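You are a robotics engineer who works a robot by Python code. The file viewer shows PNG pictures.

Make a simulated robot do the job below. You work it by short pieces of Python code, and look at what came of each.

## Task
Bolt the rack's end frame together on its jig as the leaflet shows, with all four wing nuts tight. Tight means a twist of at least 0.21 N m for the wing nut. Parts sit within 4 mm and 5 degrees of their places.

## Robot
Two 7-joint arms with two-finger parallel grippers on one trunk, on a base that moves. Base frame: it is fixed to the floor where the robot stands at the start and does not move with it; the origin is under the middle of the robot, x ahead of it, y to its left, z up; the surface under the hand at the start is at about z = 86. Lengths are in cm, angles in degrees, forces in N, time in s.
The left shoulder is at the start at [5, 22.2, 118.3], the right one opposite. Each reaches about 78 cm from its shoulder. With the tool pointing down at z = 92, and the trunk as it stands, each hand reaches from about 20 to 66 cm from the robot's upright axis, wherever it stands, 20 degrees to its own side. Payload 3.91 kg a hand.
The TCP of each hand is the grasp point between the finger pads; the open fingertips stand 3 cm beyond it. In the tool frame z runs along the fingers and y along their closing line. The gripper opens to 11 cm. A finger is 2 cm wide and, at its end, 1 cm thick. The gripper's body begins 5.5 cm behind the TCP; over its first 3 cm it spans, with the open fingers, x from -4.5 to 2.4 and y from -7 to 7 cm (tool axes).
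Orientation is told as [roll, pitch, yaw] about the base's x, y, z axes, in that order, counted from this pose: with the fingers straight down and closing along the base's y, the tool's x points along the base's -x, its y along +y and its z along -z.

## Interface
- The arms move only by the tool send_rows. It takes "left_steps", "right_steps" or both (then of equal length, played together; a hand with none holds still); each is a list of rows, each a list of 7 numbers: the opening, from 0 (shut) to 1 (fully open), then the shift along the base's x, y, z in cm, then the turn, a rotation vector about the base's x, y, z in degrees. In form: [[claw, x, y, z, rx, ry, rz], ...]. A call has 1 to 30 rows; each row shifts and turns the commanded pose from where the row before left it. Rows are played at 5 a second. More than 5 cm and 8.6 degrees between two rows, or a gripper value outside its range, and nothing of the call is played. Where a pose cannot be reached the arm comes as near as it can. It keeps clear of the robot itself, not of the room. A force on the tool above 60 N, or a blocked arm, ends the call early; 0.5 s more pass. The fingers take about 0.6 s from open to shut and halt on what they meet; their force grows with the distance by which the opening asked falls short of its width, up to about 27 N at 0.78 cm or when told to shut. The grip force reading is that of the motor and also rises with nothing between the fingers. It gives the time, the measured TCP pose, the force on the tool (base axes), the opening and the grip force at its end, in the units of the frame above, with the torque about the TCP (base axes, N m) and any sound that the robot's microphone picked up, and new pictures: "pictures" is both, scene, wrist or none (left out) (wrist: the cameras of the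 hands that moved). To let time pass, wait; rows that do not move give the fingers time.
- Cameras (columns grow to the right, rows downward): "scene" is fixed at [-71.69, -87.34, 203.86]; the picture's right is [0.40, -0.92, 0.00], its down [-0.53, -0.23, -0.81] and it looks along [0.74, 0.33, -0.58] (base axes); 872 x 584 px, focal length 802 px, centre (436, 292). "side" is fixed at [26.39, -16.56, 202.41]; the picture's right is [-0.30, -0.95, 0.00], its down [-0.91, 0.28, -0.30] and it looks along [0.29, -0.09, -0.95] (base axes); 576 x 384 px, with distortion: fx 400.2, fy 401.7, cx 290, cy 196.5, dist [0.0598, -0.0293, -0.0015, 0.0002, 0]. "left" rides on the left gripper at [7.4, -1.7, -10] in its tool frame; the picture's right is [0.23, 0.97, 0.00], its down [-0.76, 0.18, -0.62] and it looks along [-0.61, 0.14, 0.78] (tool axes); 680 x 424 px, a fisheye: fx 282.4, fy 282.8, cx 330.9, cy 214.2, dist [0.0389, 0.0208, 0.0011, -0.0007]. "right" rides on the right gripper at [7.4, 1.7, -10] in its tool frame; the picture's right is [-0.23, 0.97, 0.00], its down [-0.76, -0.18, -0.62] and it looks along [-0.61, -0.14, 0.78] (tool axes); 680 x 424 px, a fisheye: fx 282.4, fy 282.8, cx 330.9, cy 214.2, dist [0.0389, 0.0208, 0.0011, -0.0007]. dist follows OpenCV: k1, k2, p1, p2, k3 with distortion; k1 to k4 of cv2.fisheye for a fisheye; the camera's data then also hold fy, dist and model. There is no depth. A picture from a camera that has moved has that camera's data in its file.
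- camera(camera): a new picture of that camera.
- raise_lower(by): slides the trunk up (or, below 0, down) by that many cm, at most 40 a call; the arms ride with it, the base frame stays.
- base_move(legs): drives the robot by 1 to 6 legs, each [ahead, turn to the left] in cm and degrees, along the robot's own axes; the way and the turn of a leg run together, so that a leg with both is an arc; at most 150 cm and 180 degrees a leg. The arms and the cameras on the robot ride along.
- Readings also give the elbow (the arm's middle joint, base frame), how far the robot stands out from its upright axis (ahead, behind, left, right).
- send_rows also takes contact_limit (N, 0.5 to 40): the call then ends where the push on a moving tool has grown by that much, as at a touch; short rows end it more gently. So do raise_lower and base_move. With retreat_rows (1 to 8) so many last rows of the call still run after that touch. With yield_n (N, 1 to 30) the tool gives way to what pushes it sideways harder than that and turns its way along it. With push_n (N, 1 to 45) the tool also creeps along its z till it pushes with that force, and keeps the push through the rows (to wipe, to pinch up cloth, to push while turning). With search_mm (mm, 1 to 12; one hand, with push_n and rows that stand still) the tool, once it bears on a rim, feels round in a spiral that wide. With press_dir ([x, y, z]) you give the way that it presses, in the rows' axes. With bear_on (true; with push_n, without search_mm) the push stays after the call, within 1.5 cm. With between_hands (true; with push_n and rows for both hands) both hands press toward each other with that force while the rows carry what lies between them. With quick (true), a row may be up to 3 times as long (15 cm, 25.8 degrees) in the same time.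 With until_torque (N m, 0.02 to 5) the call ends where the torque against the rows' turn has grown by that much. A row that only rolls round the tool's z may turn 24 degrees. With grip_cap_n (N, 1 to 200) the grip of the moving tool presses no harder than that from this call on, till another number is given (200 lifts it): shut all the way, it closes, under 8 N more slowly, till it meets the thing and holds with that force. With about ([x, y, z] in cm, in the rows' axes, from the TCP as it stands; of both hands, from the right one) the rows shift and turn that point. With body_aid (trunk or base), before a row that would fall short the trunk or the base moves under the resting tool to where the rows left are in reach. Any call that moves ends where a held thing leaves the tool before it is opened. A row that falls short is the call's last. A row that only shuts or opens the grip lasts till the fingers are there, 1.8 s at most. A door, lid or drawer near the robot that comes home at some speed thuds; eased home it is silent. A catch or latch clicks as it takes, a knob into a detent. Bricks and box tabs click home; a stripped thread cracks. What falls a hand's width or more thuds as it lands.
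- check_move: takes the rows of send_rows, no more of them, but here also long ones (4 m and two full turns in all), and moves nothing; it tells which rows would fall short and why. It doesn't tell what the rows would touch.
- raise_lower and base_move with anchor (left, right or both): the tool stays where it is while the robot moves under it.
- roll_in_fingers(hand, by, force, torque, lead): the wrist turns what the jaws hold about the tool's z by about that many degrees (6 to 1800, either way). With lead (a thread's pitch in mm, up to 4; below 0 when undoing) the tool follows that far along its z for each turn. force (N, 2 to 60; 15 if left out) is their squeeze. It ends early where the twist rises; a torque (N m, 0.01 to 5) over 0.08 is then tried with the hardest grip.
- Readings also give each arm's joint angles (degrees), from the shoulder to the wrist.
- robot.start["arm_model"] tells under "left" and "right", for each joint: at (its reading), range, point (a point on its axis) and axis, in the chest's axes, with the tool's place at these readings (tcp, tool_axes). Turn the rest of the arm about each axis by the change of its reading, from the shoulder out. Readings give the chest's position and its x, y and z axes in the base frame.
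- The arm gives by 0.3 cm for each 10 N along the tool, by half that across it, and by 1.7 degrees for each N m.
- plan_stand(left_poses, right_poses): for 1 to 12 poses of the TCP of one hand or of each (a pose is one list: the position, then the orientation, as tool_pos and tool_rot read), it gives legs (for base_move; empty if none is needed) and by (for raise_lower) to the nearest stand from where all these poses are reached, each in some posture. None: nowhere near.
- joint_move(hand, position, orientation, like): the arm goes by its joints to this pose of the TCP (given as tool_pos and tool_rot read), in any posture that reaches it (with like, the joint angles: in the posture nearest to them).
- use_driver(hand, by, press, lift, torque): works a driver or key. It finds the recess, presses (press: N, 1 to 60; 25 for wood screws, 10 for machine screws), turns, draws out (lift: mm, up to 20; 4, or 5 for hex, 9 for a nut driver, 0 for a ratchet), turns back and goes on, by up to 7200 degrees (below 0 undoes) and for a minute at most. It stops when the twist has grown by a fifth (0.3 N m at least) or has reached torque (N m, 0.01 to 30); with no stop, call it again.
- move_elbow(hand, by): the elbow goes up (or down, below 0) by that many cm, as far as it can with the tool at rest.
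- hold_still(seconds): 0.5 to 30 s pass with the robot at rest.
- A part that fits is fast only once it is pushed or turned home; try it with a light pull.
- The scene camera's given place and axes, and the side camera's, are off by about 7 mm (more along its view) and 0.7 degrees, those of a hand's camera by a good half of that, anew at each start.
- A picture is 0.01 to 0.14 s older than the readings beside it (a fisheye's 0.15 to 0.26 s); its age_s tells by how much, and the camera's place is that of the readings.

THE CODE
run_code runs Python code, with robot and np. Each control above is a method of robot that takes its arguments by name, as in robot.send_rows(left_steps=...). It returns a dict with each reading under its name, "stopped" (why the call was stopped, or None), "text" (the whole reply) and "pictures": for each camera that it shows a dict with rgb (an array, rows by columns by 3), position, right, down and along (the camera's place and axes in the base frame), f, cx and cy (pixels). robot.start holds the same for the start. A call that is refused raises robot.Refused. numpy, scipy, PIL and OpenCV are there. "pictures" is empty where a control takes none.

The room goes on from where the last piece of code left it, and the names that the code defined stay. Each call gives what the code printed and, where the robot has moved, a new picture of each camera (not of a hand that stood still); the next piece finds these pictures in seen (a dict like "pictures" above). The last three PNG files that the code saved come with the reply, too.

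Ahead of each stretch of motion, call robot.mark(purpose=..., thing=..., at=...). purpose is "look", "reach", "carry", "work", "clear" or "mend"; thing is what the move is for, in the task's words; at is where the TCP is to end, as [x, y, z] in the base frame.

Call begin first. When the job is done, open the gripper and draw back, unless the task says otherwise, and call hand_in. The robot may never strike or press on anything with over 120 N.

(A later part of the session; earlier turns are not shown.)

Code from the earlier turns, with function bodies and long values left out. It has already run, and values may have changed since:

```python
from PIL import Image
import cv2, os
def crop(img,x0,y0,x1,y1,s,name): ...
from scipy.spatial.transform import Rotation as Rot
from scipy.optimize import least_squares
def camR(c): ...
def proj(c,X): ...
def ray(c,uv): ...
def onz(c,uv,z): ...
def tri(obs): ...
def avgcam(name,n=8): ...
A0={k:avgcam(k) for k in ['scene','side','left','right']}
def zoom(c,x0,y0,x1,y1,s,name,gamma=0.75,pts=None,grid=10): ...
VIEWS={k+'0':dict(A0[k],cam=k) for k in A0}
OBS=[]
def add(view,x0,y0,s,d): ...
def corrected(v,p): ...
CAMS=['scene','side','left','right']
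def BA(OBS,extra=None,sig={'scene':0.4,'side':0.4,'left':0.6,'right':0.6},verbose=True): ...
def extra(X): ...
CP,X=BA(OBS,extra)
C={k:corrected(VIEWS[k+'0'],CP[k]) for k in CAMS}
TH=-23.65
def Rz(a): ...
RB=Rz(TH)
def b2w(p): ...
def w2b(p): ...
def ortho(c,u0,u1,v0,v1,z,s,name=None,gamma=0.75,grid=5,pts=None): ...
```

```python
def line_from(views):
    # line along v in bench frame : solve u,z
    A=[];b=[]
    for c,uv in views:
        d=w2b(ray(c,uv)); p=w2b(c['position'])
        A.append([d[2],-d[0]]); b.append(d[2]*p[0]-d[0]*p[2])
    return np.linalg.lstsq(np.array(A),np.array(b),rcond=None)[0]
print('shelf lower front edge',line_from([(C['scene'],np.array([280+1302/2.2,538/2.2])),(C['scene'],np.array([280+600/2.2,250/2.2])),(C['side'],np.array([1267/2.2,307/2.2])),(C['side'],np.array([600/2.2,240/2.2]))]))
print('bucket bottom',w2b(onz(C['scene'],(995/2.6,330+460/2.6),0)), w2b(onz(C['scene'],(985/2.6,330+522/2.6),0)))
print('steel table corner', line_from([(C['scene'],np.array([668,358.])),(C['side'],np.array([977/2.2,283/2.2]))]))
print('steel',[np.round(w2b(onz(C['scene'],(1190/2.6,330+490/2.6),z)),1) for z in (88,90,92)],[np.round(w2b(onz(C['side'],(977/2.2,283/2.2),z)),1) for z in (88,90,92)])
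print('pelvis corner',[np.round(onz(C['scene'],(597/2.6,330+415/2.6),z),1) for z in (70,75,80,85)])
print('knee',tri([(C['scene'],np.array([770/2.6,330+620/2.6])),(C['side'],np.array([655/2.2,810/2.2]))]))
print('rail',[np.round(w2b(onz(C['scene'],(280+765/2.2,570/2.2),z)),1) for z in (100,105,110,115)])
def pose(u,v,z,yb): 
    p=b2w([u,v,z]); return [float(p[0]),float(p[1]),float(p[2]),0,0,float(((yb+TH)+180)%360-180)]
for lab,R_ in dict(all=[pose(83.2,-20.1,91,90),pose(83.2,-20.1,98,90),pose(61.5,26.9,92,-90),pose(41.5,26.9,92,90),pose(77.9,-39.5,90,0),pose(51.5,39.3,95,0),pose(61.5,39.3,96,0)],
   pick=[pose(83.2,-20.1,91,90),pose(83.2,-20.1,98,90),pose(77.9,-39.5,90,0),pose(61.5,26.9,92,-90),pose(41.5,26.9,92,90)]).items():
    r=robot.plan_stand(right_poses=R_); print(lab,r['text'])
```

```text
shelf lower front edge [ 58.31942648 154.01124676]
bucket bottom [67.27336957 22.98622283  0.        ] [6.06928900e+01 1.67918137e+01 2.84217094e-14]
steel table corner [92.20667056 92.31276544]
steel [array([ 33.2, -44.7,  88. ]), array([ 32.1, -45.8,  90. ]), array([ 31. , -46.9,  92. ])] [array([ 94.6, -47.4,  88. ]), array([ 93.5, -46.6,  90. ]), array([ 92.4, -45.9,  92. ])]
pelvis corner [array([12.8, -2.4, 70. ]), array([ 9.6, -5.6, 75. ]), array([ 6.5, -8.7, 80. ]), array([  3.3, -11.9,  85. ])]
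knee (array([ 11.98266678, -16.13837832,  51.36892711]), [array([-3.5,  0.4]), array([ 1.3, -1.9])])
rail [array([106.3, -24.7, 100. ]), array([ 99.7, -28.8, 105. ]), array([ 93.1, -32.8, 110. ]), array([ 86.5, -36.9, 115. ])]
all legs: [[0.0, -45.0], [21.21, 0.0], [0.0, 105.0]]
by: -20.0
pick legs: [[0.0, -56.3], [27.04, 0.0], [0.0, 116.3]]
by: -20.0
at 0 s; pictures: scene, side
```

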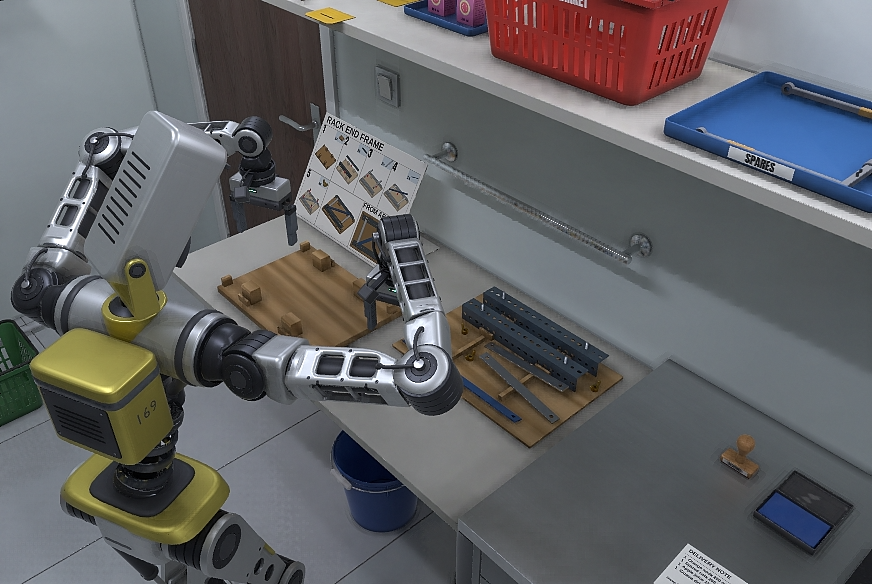

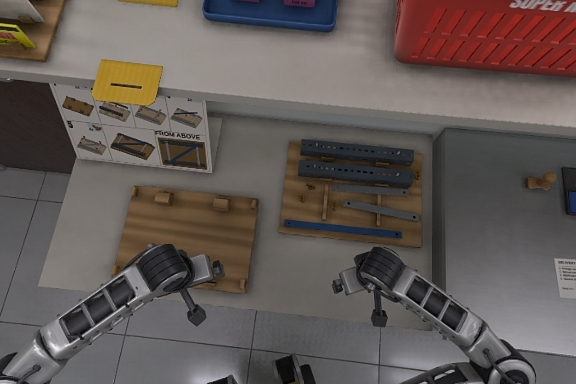

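```python
for z in (70,72,74,76,78,80,82): 
    print(z,'ring',np.round(onz(C['scene'],(368/2.6,330+395/2.6),z)[:2],1),'plate', [np.round(onz(C['scene'],(a/2.6,330+b/2.6),z)[:2],1).tolist() for a,b in [(597,420),(560,368),(450,556),(158,425),(505,370),(400,483),(232,415)]])
AM=robot.start['arm_model']
def fk(h,q,full=False):
    m=AM[h]; R=np.eye(3); t=np.zeros(3); pts=[]; axs=[]
    for i in range(7):
        a=np.array(m['axis'][i]);a=a/np.linalg.norm(a); p=np.array(m['point'][i])
        pts.append(R@p+t); axs.append(R@a)
        Ri=Rot.from_rotvec(a*np.radians(q[i]-m['at'][i])).as_matrix()
        t=t+R@(p-Ri@p); R=R@Ri
    T=np.array(m['tool_axes']); 
    P_=R@np.array(m['tcp'])+t; Rt=R@T.T
    return (P_,Rt,np.array(pts),np.array(axs)) if full else (P_,Rt)
R0=np.diag([-1.,1,-1])
def rpy2R(r): return Rot.from_euler('xyz',r,degrees=True).as_matrix()@R0
def R2rpy(R): return Rot.from_matrix(R@R0.T).as_euler('xyz',degrees=True)
def ik(h,p,R,q0,w=0.02):
    rng=np.array(AM[h]['range'])
    def f(q):
        P_,Rt=fk(h,q)
        return np.r_[(P_-p)*10,Rot.from_matrix(Rt@R.T).as_rotvec()*300,(q-q0)*w*0.3]
    s=least_squares(f,np.clip(q0,rng[:,0]+3.1,rng[:,1]-3.1),bounds=(rng[:,0]+3,rng[:,1]-3))
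    return s.x,np.linalg.norm(f(s.x)[:6])/10
def tochest(stand,uvz,yb,cz=118.3):
    u,v,hd=stand; Rh=Rz(hd)
    return Rh.T@(np.array(uvz)-[u,v,cz]), rpy2R([0,0,yb-hd])
q0=np.array(AM['right']['at'])
tasks=dict(postF=([83.2,-20.1,91.4],90),postF2=([83.2,-20.1,91.4],-90),postN=([76.2,-20.1,91.4],90),postN2=([76.2,-20.1,91.4],-90),jN=([41.5,26.9,92.4],90),jN2=([41.5,26.9,92.4],-90),jF=([61.5,26.9,92.4],90),jF2=([61.5,26.9,92.4],-90),
  n4=([77.9,-39.5,90],0),xl=([51.5,39.3,95],0),sFL=([61.5,39.3,96],0),sNL=([41.5,39.3,96],0),sNR=([41.5,14.5,96],0))
for st in [(18,10,23.65),(17,9,23.65),(19,10,15)]:
    print(st)
    for n,(p,y) in tasks.items():
        pc,Rc=tochest(st,p,y); q,e=ik('right',pc,Rc,np.array([50,60,34,60,-68,90,0.]))
        print('  ',n,np.round(pc,0),np.round(q,0),round(e,2),np.round(fk('right',q,True)[2][3],0))
```

```text
70 ring [ 6.8 16. ] plate [[12.3, -2.7], [15.6, 3.4], [-3.0, -0.3], [-2.5, 29.3], [13.6, 7.4], [0.9, 7.7], [0.7, 24.6]]
72 ring [ 5.7 14.4] plate [[11.1, -4.0], [14.3, 2.0], [-4.0, -1.6], [-3.6, 27.6], [12.3, 6.0], [-0.2, 6.3], [-0.4, 22.9]]
74 ring [ 4.5 12.9] plate [[9.8, -5.2], [13.0, 0.6], [-5.0, -2.9], [-4.6, 25.8], [11.0, 4.6], [-1.3, 4.9], [-1.5, 21.3]]
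76 ring [ 3.3 11.3] plate [[8.6, -6.5], [11.7, -0.7], [-6.1, -4.2], [-5.6, 24.1], [9.7, 3.1], [-2.4, 3.4], [-2.5, 19.6]]
78 ring [2.1 9.8] plate [[7.3, -7.7], [10.4, -2.1], [-7.1, -5.5], [-6.7, 22.3], [8.5, 1.7], [-3.5, 2.0], [-3.6, 17.9]]
80 ring [1.  8.2] plate [[6.1, -9.0], [9.1, -3.4], [-8.1, -6.8], [-7.7, 20.6], [7.2, 0.3], [-4.6, 0.6], [-4.7, 16.2]]
82 ring [-0.2  6.7] plate [[4.8, -10.3], [7.8, -4.8], [-9.2, -8.1], [-8.7, 18.8], [5.9, -1.1], [-5.6, -0.8], [-5.8, 14.6]]
(18, 10, 23.65)
   postF [ 48. -54. -27.] [  45.   47.  -11.   56. -139.  103.   96.] 0.0 [ 21. -44. -13.]
   postF2 [ 48. -54. -27.] [  50.   54.  -29.   56. -123.   97.  -79.] 0.0 [ 20. -46. -10.]
   postN [ 41. -51. -27.] [  23.   51.    3.   82. -132.  110.  105.] 0.0 [ 14. -45. -16.]
   postN2 [ 41. -51. -27.] [  27.   66.  -19.   82. -113.   97.  -66.] 0.0 [ 13. -49. -11.]
   jN [ 28.   6. -26.] [  21.   -5.  -51.  106. -161.  112.  169.] 9.19 [ 17. -18. -27.]
   jN2 [ 28.   6. -26.] [  55.    1.  -75.  109. -121.  112.   30.] 0.0 [ 30. -21. -17.]
   jF [ 47.  -2. -26.] [  54.    5.  -52.   82. -134.  112.  169.] 0.0 [ 30. -23. -16.]
   jF2 [ 47.  -2. -26.] [  58.    8.  -58.   82. -127.  108.   -8.] 0.0 [ 31. -25. -15.]
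   n4 [ 35. -69. -28.] [ -63.   95.   40.   67.  -85.   67. -169.] 6.14 [  9. -52.   0.]
   xl [ 42.  13. -23.] [  70.  -14.  -71.   64. -119.  102.  -85.] 0.0 [ 32. -13.  -9.]
   sFL [ 52.   9. -22.] [  75.  -17.  -62.   40. -124.   98. -105.] 0.0 [ 32. -12.  -6.]
   sNL [ 33.  17. -22.] [  69.  -19.  -76.   75. -115.  104.  -68.] 0.0 [ 31. -11.  -9.]
   sNR [ 23.  -5. -22.] [  60.   22.  -74.  137. -107.  112.  -48.] 0.0 [ 30. -31. -14.]
(17, 9, 23.65)
   postF [ 49. -53. -27.] [  49.   45.  -13.   52. -141.  102.   95.] 0.0 [ 22. -43. -13.]
   postF2 [ 49. -53. -27.] [  53.   52.  -31.   52. -125.   97.  -80.] 0.0 [ 21. -45. -10.]
   postN [ 43. -50. -27.] [  27.   50.    0.   79. -134.  110.  105.] 0.0 [ 16. -45. -16.]
   postN2 [ 43. -50. -27.] [  31.   63.  -21.   79. -115.   98.  -67.] 0.0 [ 14. -48. -11.]
   jN [ 30.   7. -26.] [  24.   -7.  -51.  102. -161.  112.  169.] 8.68 [ 18. -17. -26.]
   jN2 [ 30.   7. -26.] [  55.    1.  -74.  106. -122.  112.   27.] 0.0 [ 30. -21. -17.]
   jF [ 48.  -1. -26.] [  54.    2.  -49.   77. -137.  112.  165.] 0.0 [ 30. -22. -16.]
   jF2 [ 48.  -1. -26.] [  60.    6.  -58.   77. -127.  107.  -10.] 0.0 [ 31. -24. -14.]
   n4 [ 36. -69. -28.] [ -63.   98.   38.   66.  -82.   66. -169.] 6.0 [ 10. -52.   1.]
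   xl [ 44.  14. -23.] [  71.  -17.  -70.   58. -120.  101.  -88.] 0.0 [ 32. -12.  -9.]
   sFL [ 53.  10. -22.] [  84.  -20.  -83.   28. -101.   89. -108.] 0.01 [ 32. -10.  -3.]
   sNL [ 35.  18. -22.] [  71.  -20.  -76.   71. -114.  102.  -70.] 0.0 [ 31. -10.  -9.]
   sNR [ 25.  -5. -22.] [  60.   21.  -73.  134. -107.  112.  -51.] 0.0 [ 30. -31. -14.]
(19, 10, 15)
   postF [ 54. -46. -27.] [  56.   36.  -19.   48. -144.  102.   94.] 0.0 [ 26. -39. -12.]
   postF2 [ 54. -46. -27.] [  60.   42.  -37.   48. -127.   97.  -81.] 0.0 [ 26. -41. -10.]
   postN [ 47. -44. -27.] [  37.   41.   -9.   77. -139.  111.  103.] 0.0 [ 20. -42. -17.]
   postN2 [ 47. -44. -27.] [  43.   53.  -31.   77. -120.  101.  -68.] 0.0 [ 19. -46. -12.]
   jN [ 26.  11. -26.] [  25.  -12.  -59.   99. -161.  112.  169.] 8.2 [ 18. -14. -26.]
   jN2 [ 26.  11. -26.] [  54.   -7.  -77.  103. -123.  112.   25.] 0.0 [ 29. -17. -17.]
   jF [ 45.   5. -26.] [  54.   -7.  -51.   73. -141.  112.  162.] 0.0 [ 29. -17. -16.]
   jF2 [ 45.   5. -26.] [  61.   -3.  -63.   73. -127.  105.  -12.] 0.0 [ 31. -19. -13.]
   n4 [ 44. -63. -28.] [  83.   73. -100.   63.  -90.   72. -169.] 5.78 [ 15. -50.  -2.]
   xl [ 39.  20. -23.] [ 83. -20. -90.  61. -97.  87. -84.] 1.66 [ 32. -10.  -3.]
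   sFL [ 49.  17. -22.] [  86.  -20.  -90.   43.  -94.   85. -102.] 2.66 [ 32. -10.  -2.]
   sNL [ 29.  22. -22.] [ 82. -20. -90.  79. -98.  88. -66.] 3.27 [ 32. -10.  -4.]
   sNR [ 23.  -1. -22.] [  62.   13.  -77.  132. -108.  112.  -53.] 0.0 [ 31. -27. -14.]
at 0 s; pictures: none, as the robot has not moved
```

```python
seq=[('pN+',[76.2,-20.1,100],-90),('pN',[76.2,-20.1,91.4],-90),('pN+',[76.2,-20.1,100],-90),('jN+',[41.5,26.9,100],-90),('jN',[41.5,26.9,92.4],-90),('jN+',[41.5,26.9,102],-90),
('mid',[65,0,104],-180),('pF+',[83.2,-20.1,100],-270),('pF',[83.2,-20.1,91.4],-270),('pF+',[83.2,-20.1,100],-270),('mid',[65,0,104],-180),('jF+',[61.5,26.9,100],-90),('jF',[61.5,26.9,92.4],-90),('jF+',[61.5,26.9,102],-90),
('A',[71.7,-25,90.5],-90),('xl+',[51.5,39.3,100],0),('xl',[51.5,39.3,94.5],0),('B',[65.7,-29,90.5],-90),('xr',[51.5,14.5,94.5],0),('D',[59,-18,90],-90),('xd',[51.5,26.9,95],-51),
('n4',[77.9,-39.5,90.3],-90),('sFL',[61.5,39.3,96],-20),('sFL',[61.5,39.3,96],-180),('sNL',[41.5,39.3,96],-20),('sNL',[41.5,39.3,96],-180),('sNR',[41.5,14.5,96],-20),('sNR',[41.5,14.5,96],-180)]
def dry(stand,seq,dz=0):
    u,v,hd=stand; Rh=Rz(hd); p0=np.array([30.24,-35.53,112.92]); y0=0; rows=[]
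    for n,p,y in seq:
        pc=Rh.T@(np.array(p)-[u,v,-dz]); yy=y-hd
        rows.append([1.]+list(map(float,pc-p0))+[0,0,float(yy-y0)]); p0=pc;y0=yy
    return robot.check_move(right_steps=rows)
for st in [(19,10,23.65),(17,10,28)]:
    for s in (seq[:14],seq[14:22],seq[21:]):
        try:
            r=dry(st,s); print(st,[a[0] for a in s]); print(r['text'])
        except robot.Refused as e: print('ref',e)
```

```text
(19, 10, 23.65) ['pN+', 'pN', 'pN+', 'jN+', 'jN', 'jN+', 'mid', 'pF+', 'pF', 'pF+', 'mid', 'jF+', 'jF', 'jF+']
right hand would fall short: row 4, 5, 6, 7, 12, 13, 14 (row 4: joint 1, 2 at its end (1 is at the shoulder); short by 16.4 cm and 0.0 degrees; no clear posture reaches the last pose from here; it does with the base 10.0 cm ahead and 0.0 to the left; it does with the tool turned by [6.0, 14.0, 0.0] degrees about the base axes; with body_aid the robot looks for a place from which the rows are in reach)
(19, 10, 23.65) ['A', 'xl+', 'xl', 'B', 'xr', 'D', 'xd', 'n4']
right hand would fall short: row 2, 3, 4 (row 2: the arm would meet the other arm; short by 25.1 cm and 33.0 degrees; another posture of the arm reaches the last pose; with body_aid the robot looks for a place from which the rows are in reach)
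(19, 10, 23.65) ['n4', 'sFL', 'sFL', 'sNL', 'sNL', 'sNR', 'sNR']
every row is in reach
(17, 10, 28) ['pN+', 'pN', 'pN+', 'jN+', 'jN', 'jN+', 'mid', 'pF+', 'pF', 'pF+', 'mid', 'jF+', 'jF', 'jF+']
right hand would fall short: row 4, 5, 6, 7, 12, 13, 14 (row 4: joint 1, 2 at its end (1 is at the shoulder); short by 13.2 cm and 0.0 degrees; another posture of the arm reaches the last pose; with body_aid the robot looks for a place from which the rows are in reach)
(17, 10, 28) ['A', 'xl+', 'xl', 'B', 'xr', 'D', 'xd', 'n4']
right hand would fall short: row 2, 3, 4, 8 (row 2: the arm would meet the other arm; short by 21.1 cm and 28.0 degrees; another posture of the arm reaches the last pose; with body_aid the robot looks for a place from which the rows are in reach)
(17, 10, 28) ['n4', 'sFL', 'sFL', 'sNL', 'sNL', 'sNR', 'sNR']
right hand would fall short: row 4, 5, 6, 7 (row 4: the arm would meet the other arm; short by 11.6 cm and 92.0 degrees; another posture of the arm reaches the last pose; with body_aid the robot looks for a place from which the rows are in reach)
at 0 s; pictures: scene, side
```

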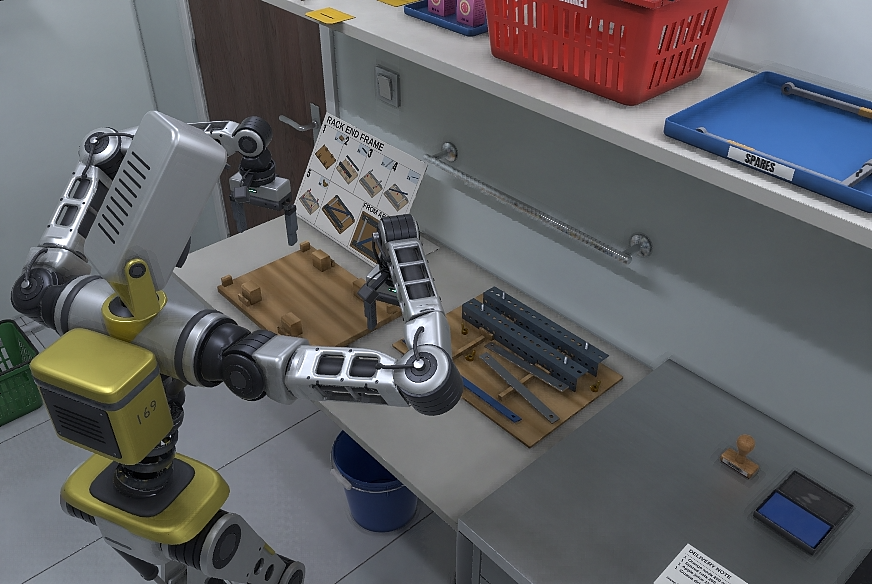

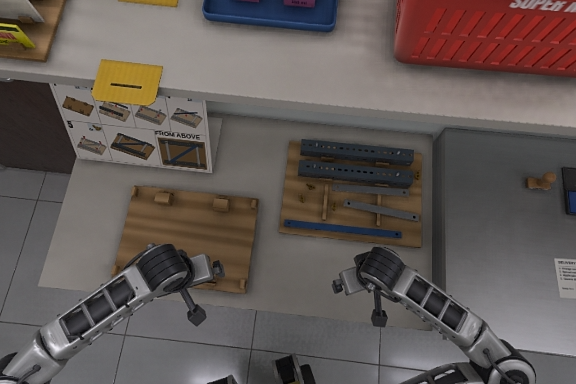

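```python
def dry(stand,seq,dz=0,lpark=(25,50,110)):
    u,v,hd=stand; Rh=Rz(hd); p0=np.array([30.24,-35.53,112.92]); y0=0; rows=[]
    for n,p,y in seq:
        pc=Rh.T@(np.array(p)-[u,v,-dz]); yy=y-hd
        rows.append([1.]+list(map(float,pc-p0))+[0,0,float(yy-y0)]); p0=pc;y0=yy
    L=[[1.]+list(map(float,np.array(lpark)-[40.35,-.37,119.3]))+[0,0,0]]+[[1.,0,0,0,0,0,0]]*(len(rows)-1)
    return robot.check_move(right_steps=rows,left_steps=L)
for st,dz in [((19,10,23.65),0),((17,10,28),0),((19,10,23.65),5),((19,10,23.65),-4)]:
    for s in (seq[:6],seq[6:14],seq[14:22],seq[21:]):
        try:
            r=dry(st,s,dz); print(st,dz,[a[0] for a in s]); print('    ',r['text'][:260])
        except robot.Refused as e: print('ref',e)
print(r.keys())
```

```text
(19, 10, 23.65) 0 ['pN+', 'pN', 'pN+', 'jN+', 'jN', 'jN+']
     right hand would fall short: row 4, 5, 6 (row 4: joint 1, 2 at its end (1 is at the shoulder); short by 16.4 cm and 0.0 degrees; another posture of the arm reaches the last pose; with body_aid the robot looks for a place from which the rows are in reach)
(19, 10, 23.65) 0 ['mid', 'pF+', 'pF', 'pF+', 'mid', 'jF+', 'jF', 'jF+']
     right hand would fall short: row 6, 7, 8 (row 6: joint 1, 2 at its end (1 is at the shoulder); short by 11.5 cm and 38.0 degrees; no clear posture reaches the last pose from here; it does with the base 10.0 cm ahead and 0.0 to the left; it does with the tool t
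(19, 10, 23.65) 0 ['A', 'xl+', 'xl', 'B', 'xr', 'D', 'xd', 'n4']
     every row is in reach
(19, 10, 23.65) 0 ['n4', 'sFL', 'sFL', 'sNL', 'sNL', 'sNR', 'sNR']
     every row is in reach
(17, 10, 28) 0 ['pN+', 'pN', 'pN+', 'jN+', 'jN', 'jN+']
     right hand would fall short: row 4, 5, 6 (row 4: joint 1, 2 at its end (1 is at the shoulder); short by 13.2 cm and 0.0 degrees; another posture of the arm reaches the last pose; with body_aid the robot looks for a place from which the rows are in reach)
(17, 10, 28) 0 ['mid', 'pF+', 'pF', 'pF+', 'mid', 'jF+', 'jF', 'jF+']
     right hand would fall short: row 6, 7, 8 (row 6: joint 1, 2 at its end (1 is at the shoulder); short by 8.4 cm and 28.0 degrees; another posture of the arm reaches the last pose; with body_aid the robot looks for a place from which the rows are in reach)
(17, 10, 28) 0 ['A', 'xl+', 'xl', 'B', 'xr', 'D', 'xd', 'n4']
     every row is in reach
(17, 10, 28) 0 ['n4', 'sFL', 'sFL', 'sNL', 'sNL', 'sNR', 'sNR']
     every row is in reach
(19, 10, 23.65) 5 ['pN+', 'pN', 'pN+', 'jN+', 'jN', 'jN+']
     right hand would fall short: row 4, 5, 6 (row 4: joint 1, 2 at its end (1 is at the shoulder); short by 15.3 cm and 0.0 degrees; another posture of the arm reaches the last pose; with body_aid the robot looks for a place from which the rows are in reach)
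(19, 10, 23.65) 5 ['mid', 'pF+', 'pF', 'pF+', 'mid', 'jF+', 'jF', 'jF+']
     right hand would fall short: row 6, 7, 8 (row 6: joint 1, 2 at its end (1 is at the shoulder); short by 10.7 cm and 35.0 degrees; no clear posture reaches the last pose from here; it does with the base 20.0 cm ahead and 0.0 to the left; it does with the tool t
(19, 10, 23.65) 5 ['A', 'xl+', 'xl', 'B', 'xr', 'D', 'xd', 'n4']
     every row is in reach
(19, 10, 23.65) 5 ['n4', 'sFL', 'sFL', 'sNL', 'sNL', 'sNR', 'sNR']
     every row is in reach
(19, 10, 23.65) -4 ['pN+', 'pN', 'pN+', 'jN+', 'jN', 'jN+']
     right hand would fall short: row 4, 5, 6 (row 4: joint 1, 2 at its end (1 is at the shoulder); short by 18.1 cm and 0.0 degrees; another posture of the arm reaches the last pose; with body_aid the robot looks for a place from which the rows are in reach)
(19, 10, 23.65) -4 ['mid', 'pF+', 'pF', 'pF+', 'mid', 'jF+', 'jF', 'jF+']
     right hand would fall short: row 3, 6, 7, 8 (row 3: joint 1 at its end (1 is at the shoulder); short by 1.9 cm and 0.0 degrees; the last pose is in reach with the trunk moved by 5.0 cm; with body_aid the robot looks for a place from which the rows are in reach
(19, 10, 23.65) -4 ['A', 'xl+', 'xl', 'B', 'xr', 'D', 'xd', 'n4']
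     every row is in reach
(19, 10, 23.65) -4 ['n4', 'sFL', 'sFL', 'sNL', 'sNL', 'sNR', 'sNR']
     every row is in reach
dict_keys(['stopped', 'text', 'every row is in reach', 'pictures'])
at 0 s; pictures: scene, side
```

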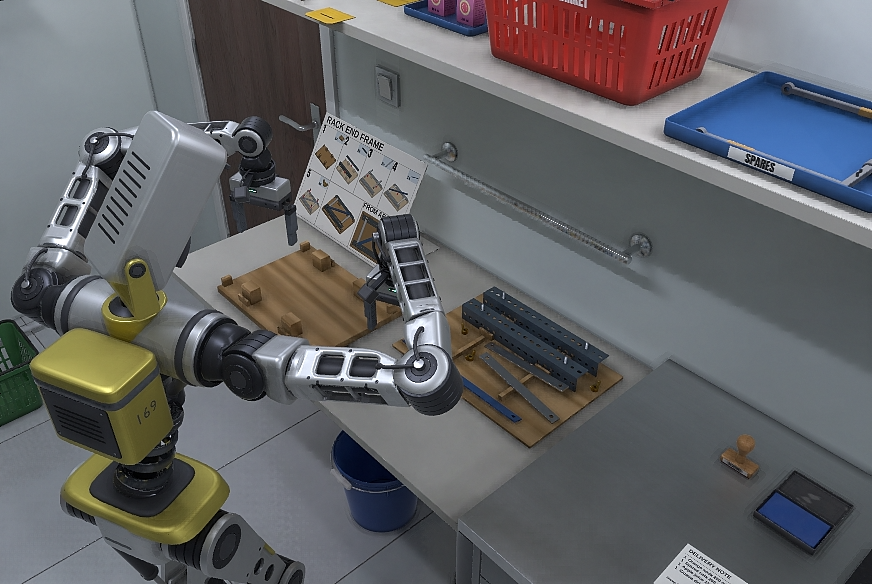

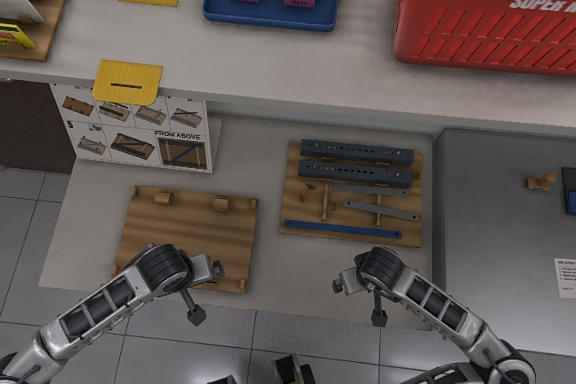

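```python
pre=[('A',[71.7,-25,90.5],-90)]
for st,dz in [((19,10,23.65),0),((17,10,28),0),((18,9,25),0)]:
    for s in (pre+seq[:6],pre+seq[6:14],pre+seq[:14]):
        try:
            r=dry(st,s,dz); print(st,dz,[a[0] for a in s]); print('    ',r['text'][:260])
        except robot.Refused as e: print('ref',e)
```

```text
(19, 10, 23.65) 0 ['A', 'pN+', 'pN', 'pN+', 'jN+', 'jN', 'jN+']
     every row is in reach
(19, 10, 23.65) 0 ['A', 'mid', 'pF+', 'pF', 'pF+', 'mid', 'jF+', 'jF', 'jF+']
     every row is in reach
(19, 10, 23.65) 0 ['A', 'pN+', 'pN', 'pN+', 'jN+', 'jN', 'jN+', 'mid', 'pF+', 'pF', 'pF+', 'mid', 'jF+', 'jF', 'jF+']
     every row is in reach
(17, 10, 28) 0 ['A', 'pN+', 'pN', 'pN+', 'jN+', 'jN', 'jN+']
     every row is in reach
(17, 10, 28) 0 ['A', 'mid', 'pF+', 'pF', 'pF+', 'mid', 'jF+', 'jF', 'jF+']
     every row is in reach
(17, 10, 28) 0 ['A', 'pN+', 'pN', 'pN+', 'jN+', 'jN', 'jN+', 'mid', 'pF+', 'pF', 'pF+', 'mid', 'jF+', 'jF', 'jF+']
     every row is in reach
(18, 9, 25) 0 ['A', 'pN+', 'pN', 'pN+', 'jN+', 'jN', 'jN+']
     every row is in reach
(18, 9, 25) 0 ['A', 'mid', 'pF+', 'pF', 'pF+', 'mid', 'jF+', 'jF', 'jF+']
     every row is in reach
(18, 9, 25) 0 ['A', 'pN+', 'pN', 'pN+', 'jN+', 'jN', 'jN+', 'mid', 'pF+', 'pF', 'pF+', 'mid', 'jF+', 'jF', 'jF+']
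     every row is in reach
at 0 s; pictures: scene, side
```

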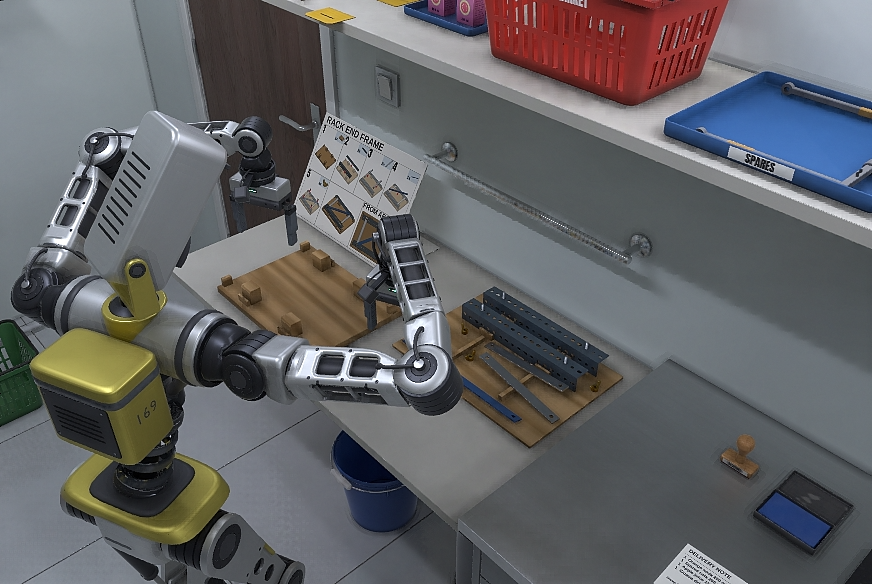

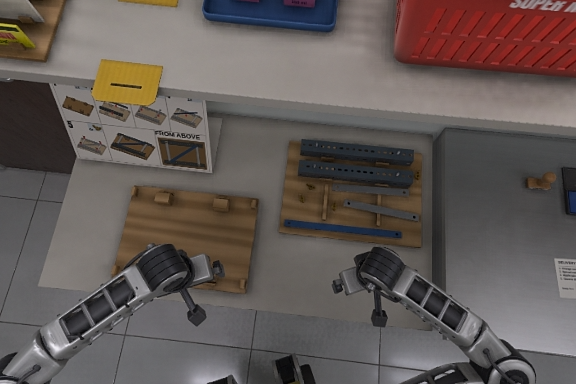

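```python
from scipy.spatial.transform import Slerp
from scipy.interpolate import PchipInterpolator
LOG=[]
CMD={'left':[np.array([40.37,-0.42,119.35]),rpy2R([0,0,0]),1.0],'right':[np.array([30.2,-35.48,112.92]),rpy2R([0,0,0]),1.0]}
YAW={'left':0.,'right':0.}
def Rb(yb,tilt=0,side=0):
    # tool orientation: bench yaw yb; tilt about tool y (fingers toward -tool x when >0); side about tool x
    return Rz(TH+yb)@Rot.from_euler('y',-tilt,degrees=True).as_matrix()@Rot.from_euler('x',side,degrees=True).as_matrix()@R0
def path(p0,R0_,g0,wps,step=4.0,rstep=8.0,n=None,ease=True):
    # wps: list of (p,R,g); smooth path through them
    Ps=[np.array(p0,float)]+[np.array(w[0],float) for w in wps]; Rs=[R0_]+[w[1] for w in wps]; Gs=[g0]+[w[2] for w in wps]
    d=[max(np.linalg.norm(Ps[i+1]-Ps[i])/step,np.degrees(Rot.from_matrix(Rs[i+1]@Rs[i].T).magnitude())/rstep,0.05) for i in range(len(wps))]
    s=np.r_[0,np.cumsum(d)]; f=PchipInterpolator(s,np.array(Ps)) if len(s)>2 else (lambda t:Ps[0]+np.outer(t/s[-1],Ps[1]-Ps[0]))
    sl=Slerp(s,Rot.from_matrix(np.array(Rs)))
    N=n or max(1,int(np.ceil(s[-1]+(1 if ease and s[-1]>2 else 0))))
    while True:
        w=np.ones(N)
        if ease and N>=3: w[0]=w[-1]=0.5
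        t=np.r_[0,np.cumsum(w)]/w.sum()*s[-1]; t[-1]=s[-1]
        Pp=f(t); Rr=sl(np.clip(t,0,s[-1])); G=np.interp(t,s,Gs)
        rows=[[float(G[i+1])]+list(map(float,Pp[i+1]-Pp[i]))+list(map(float,np.degrees((Rr[i+1]*Rr[i].inv()).as_rotvec()))) for i in range(N)]
        a=np.array(rows)
        if np.linalg.norm(a[:,1:4],axis=1).max()<4.95 and np.linalg.norm(a[:,4:],axis=1).max()<8.55: return rows
        N+=1
def applyrows(h,rows):
    for r in rows:
        CMD[h][0]=CMD[h][0]+np.array(r[1:4]); CMD[h][1]=Rot.from_rotvec(np.radians(r[4:7])).as_matrix()@CMD[h][1]; CMD[h][2]=r[0]
def rep(r,h='right'):
    global LAST
    LAST=r; LOG.append({k:v for k,v in r.items() if k!='pictures'})
    p=np.array(r[h+'_tool_pos']); R=rpy2R(r[h+'_tool_rot']); e=R2rpy(RB.T@R)
    print('t',r['t'],'stopped:',r['stopped'],'| bench',np.round(w2b(p),2),'rpy',np.round(e,1),'cmd',np.round(w2b(CMD[h][0]),2),np.round(R2rpy(RB.T@CMD[h][1]),1))
    print('   F',np.round(w2b(r[h+'_wrist_force']),1),'M',np.round(w2b(r[h+'_moment']),2),'w',r[h+'_grip_width'],'gf',r[h+'_grip_force'],'q',r[h+'_joint angles'],'elb',np.round(w2b(r[h+'_elbow']),0),'chest',r['chest position'])
    ex=[l for l in r['text'].split('\n') if not any(l.startswith(k) for k in ('t:','left_','right_','trunk travel','robot x','stands out','chest '))]
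    if ex: print('   ',ex)
def send(rows,h='right',**kw):
    for i in range(0,len(rows),30):
        r=robot.send_rows(**{h+'_steps':rows[i:i+30]},**kw); applyrows(h,rows[i:i+30])
        if r['stopped']: break
    rep(r,h); return r
def go(wps,h='right',step=4.0,rstep=8.0,n=None,ease=True,**kw):
    rows=path(*CMD[h],[(b2w(p),R,g) for p,R,g in wps],step,rstep,n,ease); return send(rows,h,**kw)
# first move, in the frame in which the robot stands now
STAND=(18,9,25)
def pre_frame(p,R):
    u,v,hd=STAND; Rh=Rz(hd); return Rh.T@(np.array(p)-[u,v,0]), Rh.T@RB.T@R
pl,Rl=pre_frame([42,60,105],Rb(-75,35)); pr,Rr=pre_frame([76.2,-20.1,101],Rb(-90))
print(pl,R2rpy(Rl),pr,R2rpy(Rr))
for via in [None,[30,-44,103],[28,-46,101.5]]:
    w=[(pr,Rr,0.6)] if via is None else [(np.array(via,float),rpy2R([0,0,-60]),0.8),(pr,Rr,0.6)]
    rowsR=path(*CMD['right'],w); rowsL=path(*CMD['left'],[(pl,Rl,1.0)],n=len(rowsR)); 
    if len(rowsL)>len(rowsR): rowsR=path(*CMD['right'],w,n=len(rowsL))
    ext=[];p0=pr
    for p in ([76.2,-20.1,91.4],[76.2,-20.1,100],[41.5,26.9,100],[41.5,26.9,92.4],[41.5,39.3,97]):
        pc,_=pre_frame(p,Rb(-90)); ext.append([.6]+list(map(float,pc-p0))+[0,0,0]); p0=pc
    r=robot.check_move(right_steps=rowsR+ext,left_steps=rowsL+[[1,0,0,0,0,0,0]]*len(ext)); print(via,len(rowsR),r['text'][:400])
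```

```text
[ 43.30491824  36.07885886 105.        ] [   0.  -35. -100.] [ 40.44892179 -50.96993944 101.        ] [   0.    0. -115.]
None 16 right hand would fall short: row 19, 20, 21 (row 19: joint 1, 2 at its end (1 is at the shoulder); short by 16.3 cm and 0.0 degrees; another posture of the arm reaches the last pose; with body_aid the robot looks for a place from which the rows are in reach)
[30, -44, 103] 16 right hand would fall short: row 19, 20, 21 (row 19: joint 1, 2 at its end (1 is at the shoulder); short by 16.3 cm and 0.0 degrees; another posture of the arm reaches the last pose; with body_aid the robot looks for a place from which the rows are in reach)
[28, -46, 101.5] 16 right hand would fall short: row 19, 20, 21 (row 19: joint 1, 2 at its end (1 is at the shoulder); short by 16.3 cm and 0.0 degrees; another posture of the arm reaches the last pose; with body_aid the robot looks for a place from which the rows are in reach)
at 0 s; pictures: scene, side
```

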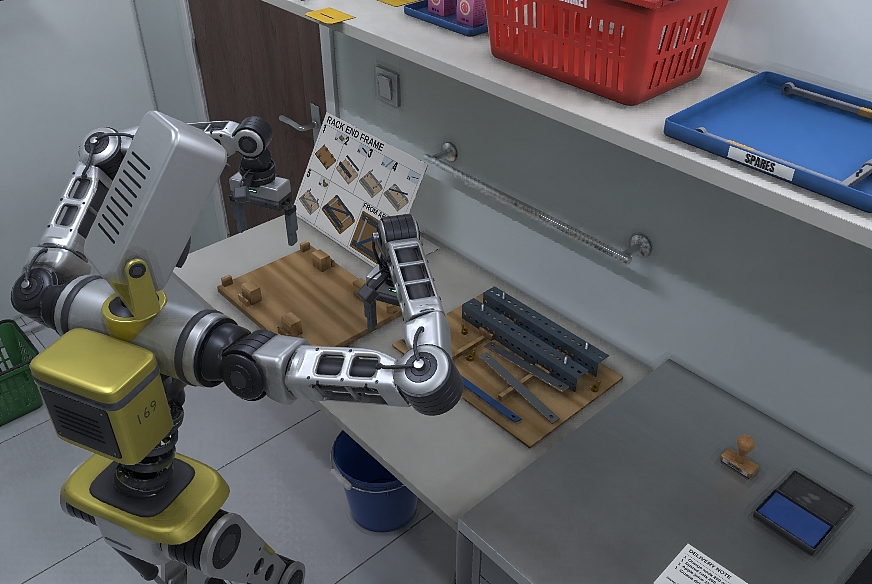

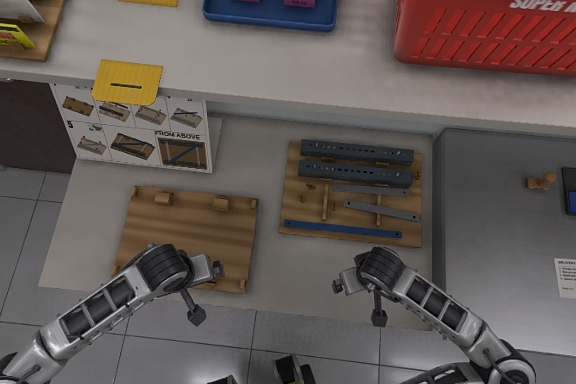

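```python
rowsL=path(*CMD['left'],[(pl,Rl,1.0)])
print(robot.check_move(left_steps=rowsL)['text'])
robot.mark(purpose='clear',thing='jig',at=[float(x) for x in pl])
r=send(rowsL,'left',pictures='none')
robot.mark(purpose='reach',thing='near post on the parts board',at=[50.3,-34.4,112.9])
r=robot.base_move(legs=[[20.2,1.4]])
print(r['text'])
```

```text
every row is in reach
t 3.5 stopped: None | bench [ 25.18  50.36 105.1 ] rpy [ -0.1 -35.  -76. ] cmd [ 25.19  50.42 105.  ] [  0.  -35.  -76.4]
   F [-0.1 -0.5  0.7] M [-0.01 -0.02  0.03] w 11.01 gf 0.1 q [89.5, 71.0, -85.0, 80.6, 124.2, -93.8, -87.6] elb [ -5.  52. 118.] chest [0.03, -0.08, 118.22]
    ["left joints allow a turn about the tool's z of: [80.0, -260.0]"]
t: 6.6
left_tool_pos: [61.31, 37.27, 105.14]
left_tool_rot: [-0.1, -35.0, -98.5]
left_wrist_force: [0.4, 0.3, -0.3]
left_moment: [-0.01, 0.03, 0.0]
left_grip_width: 11.01
left_grip_force: 0.1
left_joint angles: [89.5, 70.9, -85.0, 80.6, 124.2, -93.9, -87.6]
left_elbow: [34.12, 50.38, 118.28]
right_tool_pos: [49.69, -34.63, 112.95]
right_tool_rot: [-0.1, 0.1, 1.2]
right_wrist_force: [0.3, 1.0, -0.2]
right_moment: [0.0, 0.01, -0.01]
right_grip_width: 10.98
right_grip_force: 0.1
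right_joint angles: [-9.1, 99.2, 33.5, 122.9, -68.6, 104.9, -140.9]
right_elbow: [27.52, -50.96, 124.04]
the trunk leant on something, up to 66 N
trunk travel left (down, up): [-42.6, 5.7]
robot x, y, heading: [18.66, 0.26, 1.2]
stands out: [51.1, 29.3, 55.3, 58.1]
chest position: [18.8, 0.24, 118.39]
chest axes: [[0.9998, 0.0211, 0.0], [-0.0211, 0.9998, 0.0], [0.0, 0.0, 1.0]]
stops so far: 1
stopped in leg 1: the robot was blocked (trunk on something outside, right, 0.86 m up); the commanded pose is now the measured one
at 7 s; pictures: scene, right, left, side
```

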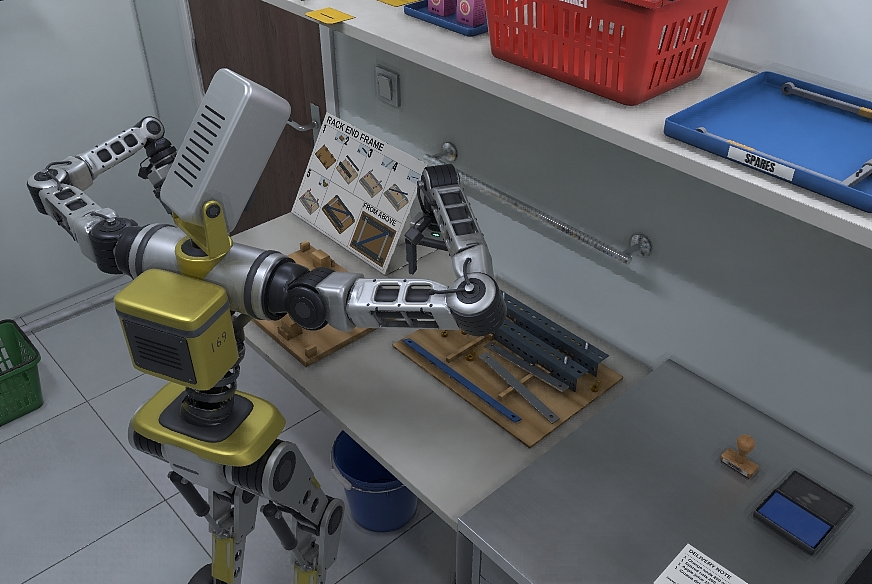

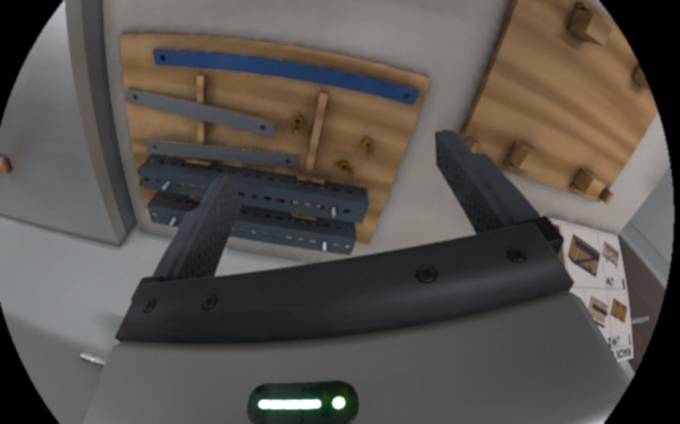

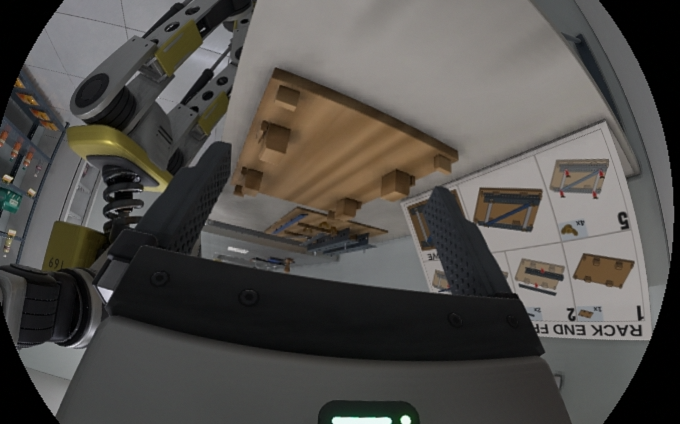

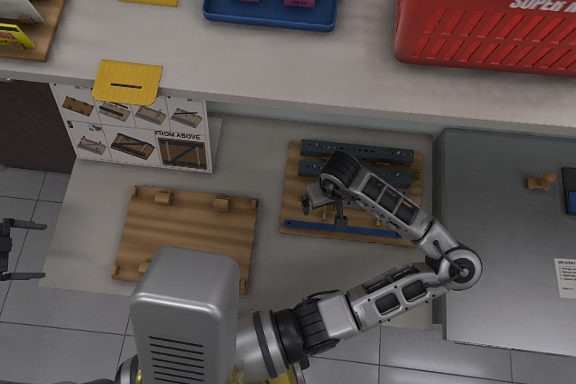

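```python
A1={k:avgcam(k,6) for k in CAMS}
for k in CAMS:
    VIEWS[k+'1']=dict(A1[k],cam=k)
rep(r,'right')
zoom(A1['scene'],110,330,370,520,5,'a.png')
zoom(A1['left'],50,40,300,260,5,'b.png')
d=np.abs(A1['side']['rgb'].astype(int)-A0['side']['rgb'].astype(int)).max(2)
Image.fromarray(np.clip(d*4,0,255).astype(np.uint8)).resize((1152,768)).save('c.png')
```

```text
t 6.6 stopped: stopped in leg 1: the robot was blocked (trunk on something outside, right, 0.86 m up); the commanded pose is now the measured one | bench [ 59.41 -11.79 112.95] rpy [-0.1  0.1 24.8] cmd [ 41.9  -20.39 112.92] [ 0.   0.  23.7]
   F [-0.1  1.  -0.2] M [-0.    0.01 -0.01] w 10.98 gf 0.1 q [-9.1, 99.2, 33.5, 122.9, -68.6, 104.9, -140.9] elb [ 46. -36. 124.] chest [18.8, 0.24, 118.39]
    ['the trunk leant on something, up to 66 N', 'stops so far: 1', 'stopped in leg 1: the robot was blocked (trunk on something outside, right, 0.86 m up); the commanded pose is now the measured one']
at 7 s; pictures: a.png, b.png, c.png
```

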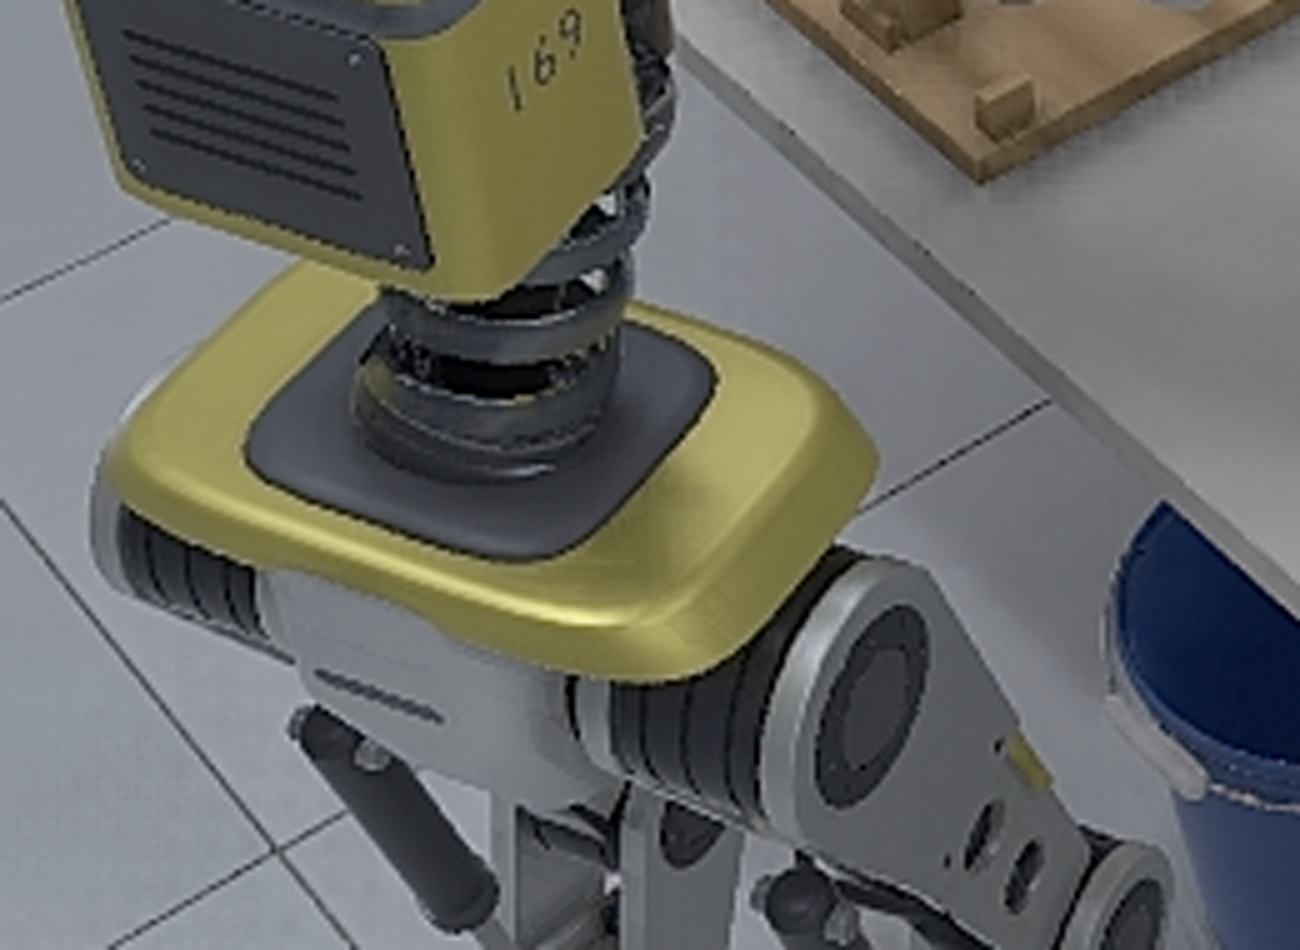

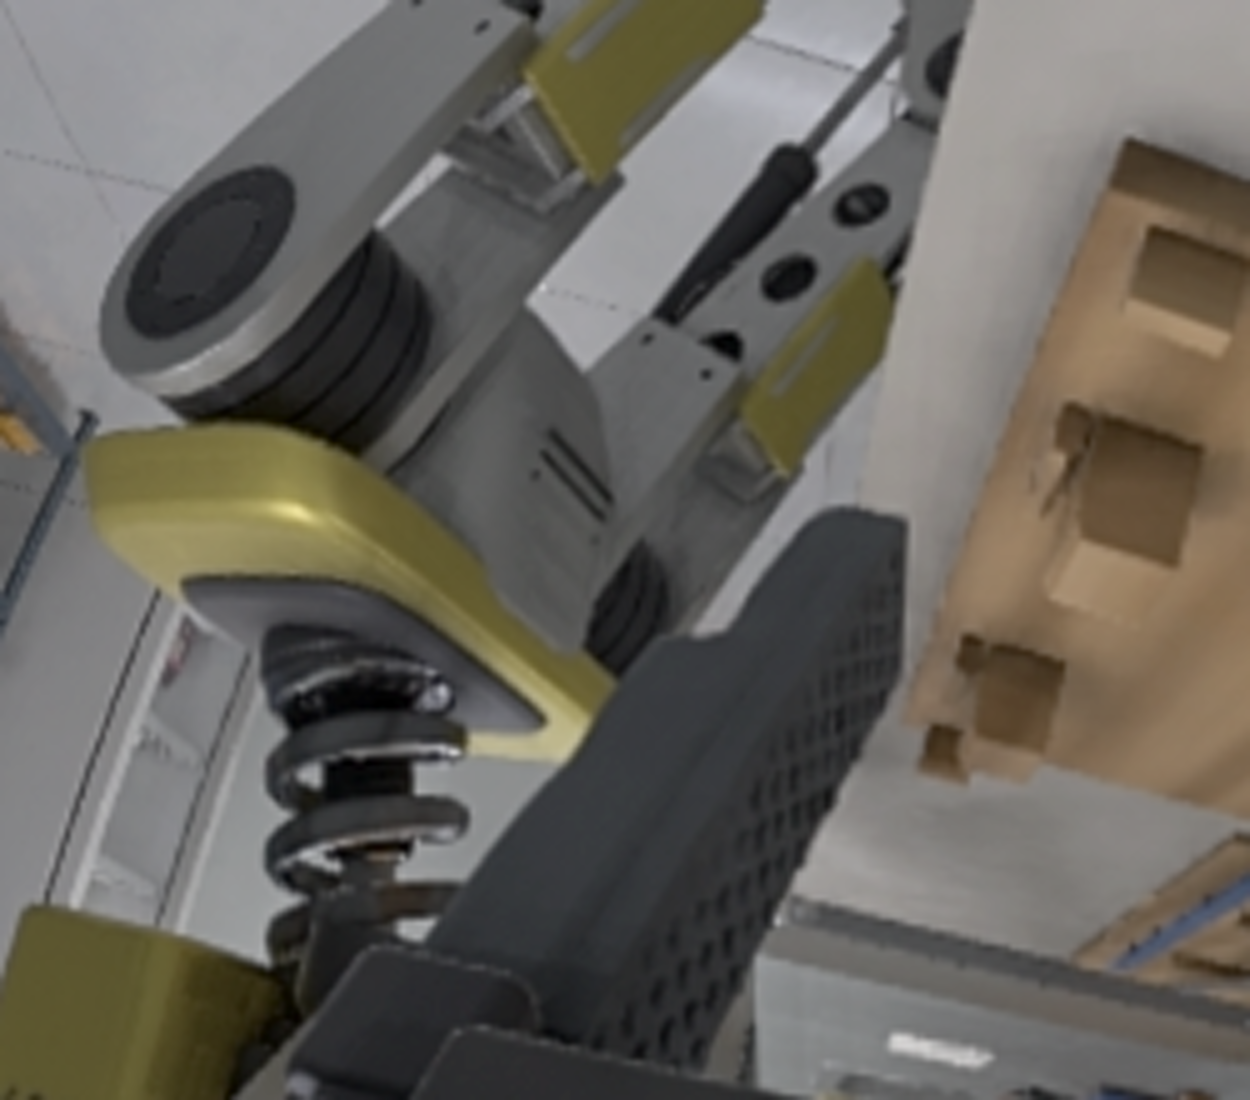

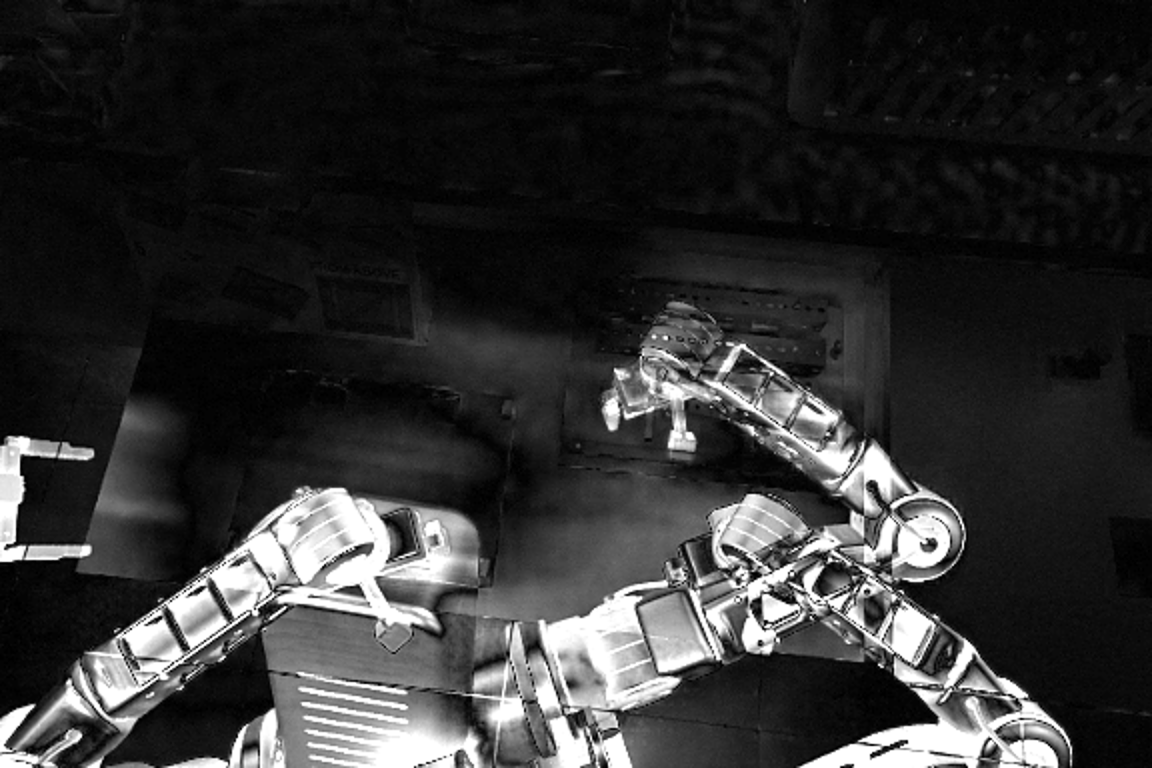

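```python
r=robot.hold_still(seconds=0.5); print(r['text'])
im=A1['left']['rgb'][110:345,395:660][::-1,::-1]
Image.fromarray(cv2.resize(im,None,fx=5,fy=5,interpolation=cv2.INTER_CUBIC)).save('a.png')
zoom(A1['right'],115,25,440,260,4.3,'b.png')
zoom(A1['left'],225,60,470,270,5.5,'c.png')
```

```text
t: 7.1
left_tool_pos: [61.31, 37.27, 105.13]
left_tool_rot: [-0.2, -35.0, -98.5]
left_wrist_force: [0.1, 0.4, -0.3]
left_mean force: [0.19, -0.32, 0.21]
left_moment: [0.02, -0.02, 0.0]
left_grip_width: 11.01
left_grip_force: 0.1
left_joint angles: [89.5, 70.9, -85.0, 80.6, 124.2, -93.9, -87.6]
left_elbow: [34.12, 50.38, 118.28]
right_tool_pos: [49.7, -34.63, 112.94]
right_tool_rot: [-0.1, 0.1, 1.2]
right_wrist_force: [-1.1, 0.5, -0.3]
right_mean force: [0.2, 0.18, 0.39]
right_moment: [0.01, 0.0, -0.05]
right_grip_width: 10.98
right_grip_force: 0.1
right_joint angles: [-9.1, 99.2, 33.5, 122.9, -68.6, 104.9, -140.9]
right_elbow: [27.52, -50.96, 124.04]
trunk travel left (down, up): [-42.6, 5.7]
robot x, y, heading: [18.66, 0.26, 1.2]
stands out: [51.1, 29.3, 55.3, 58.1]
chest position: [18.8, 0.24, 118.39]
chest axes: [[0.9998, 0.0211, 0.0], [-0.0211, 0.9998, 0.0], [0.0, 0.0, 1.0]]
stops so far: 1
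at 7 s; pictures: scene, side, a.png, b.png, c.png
```

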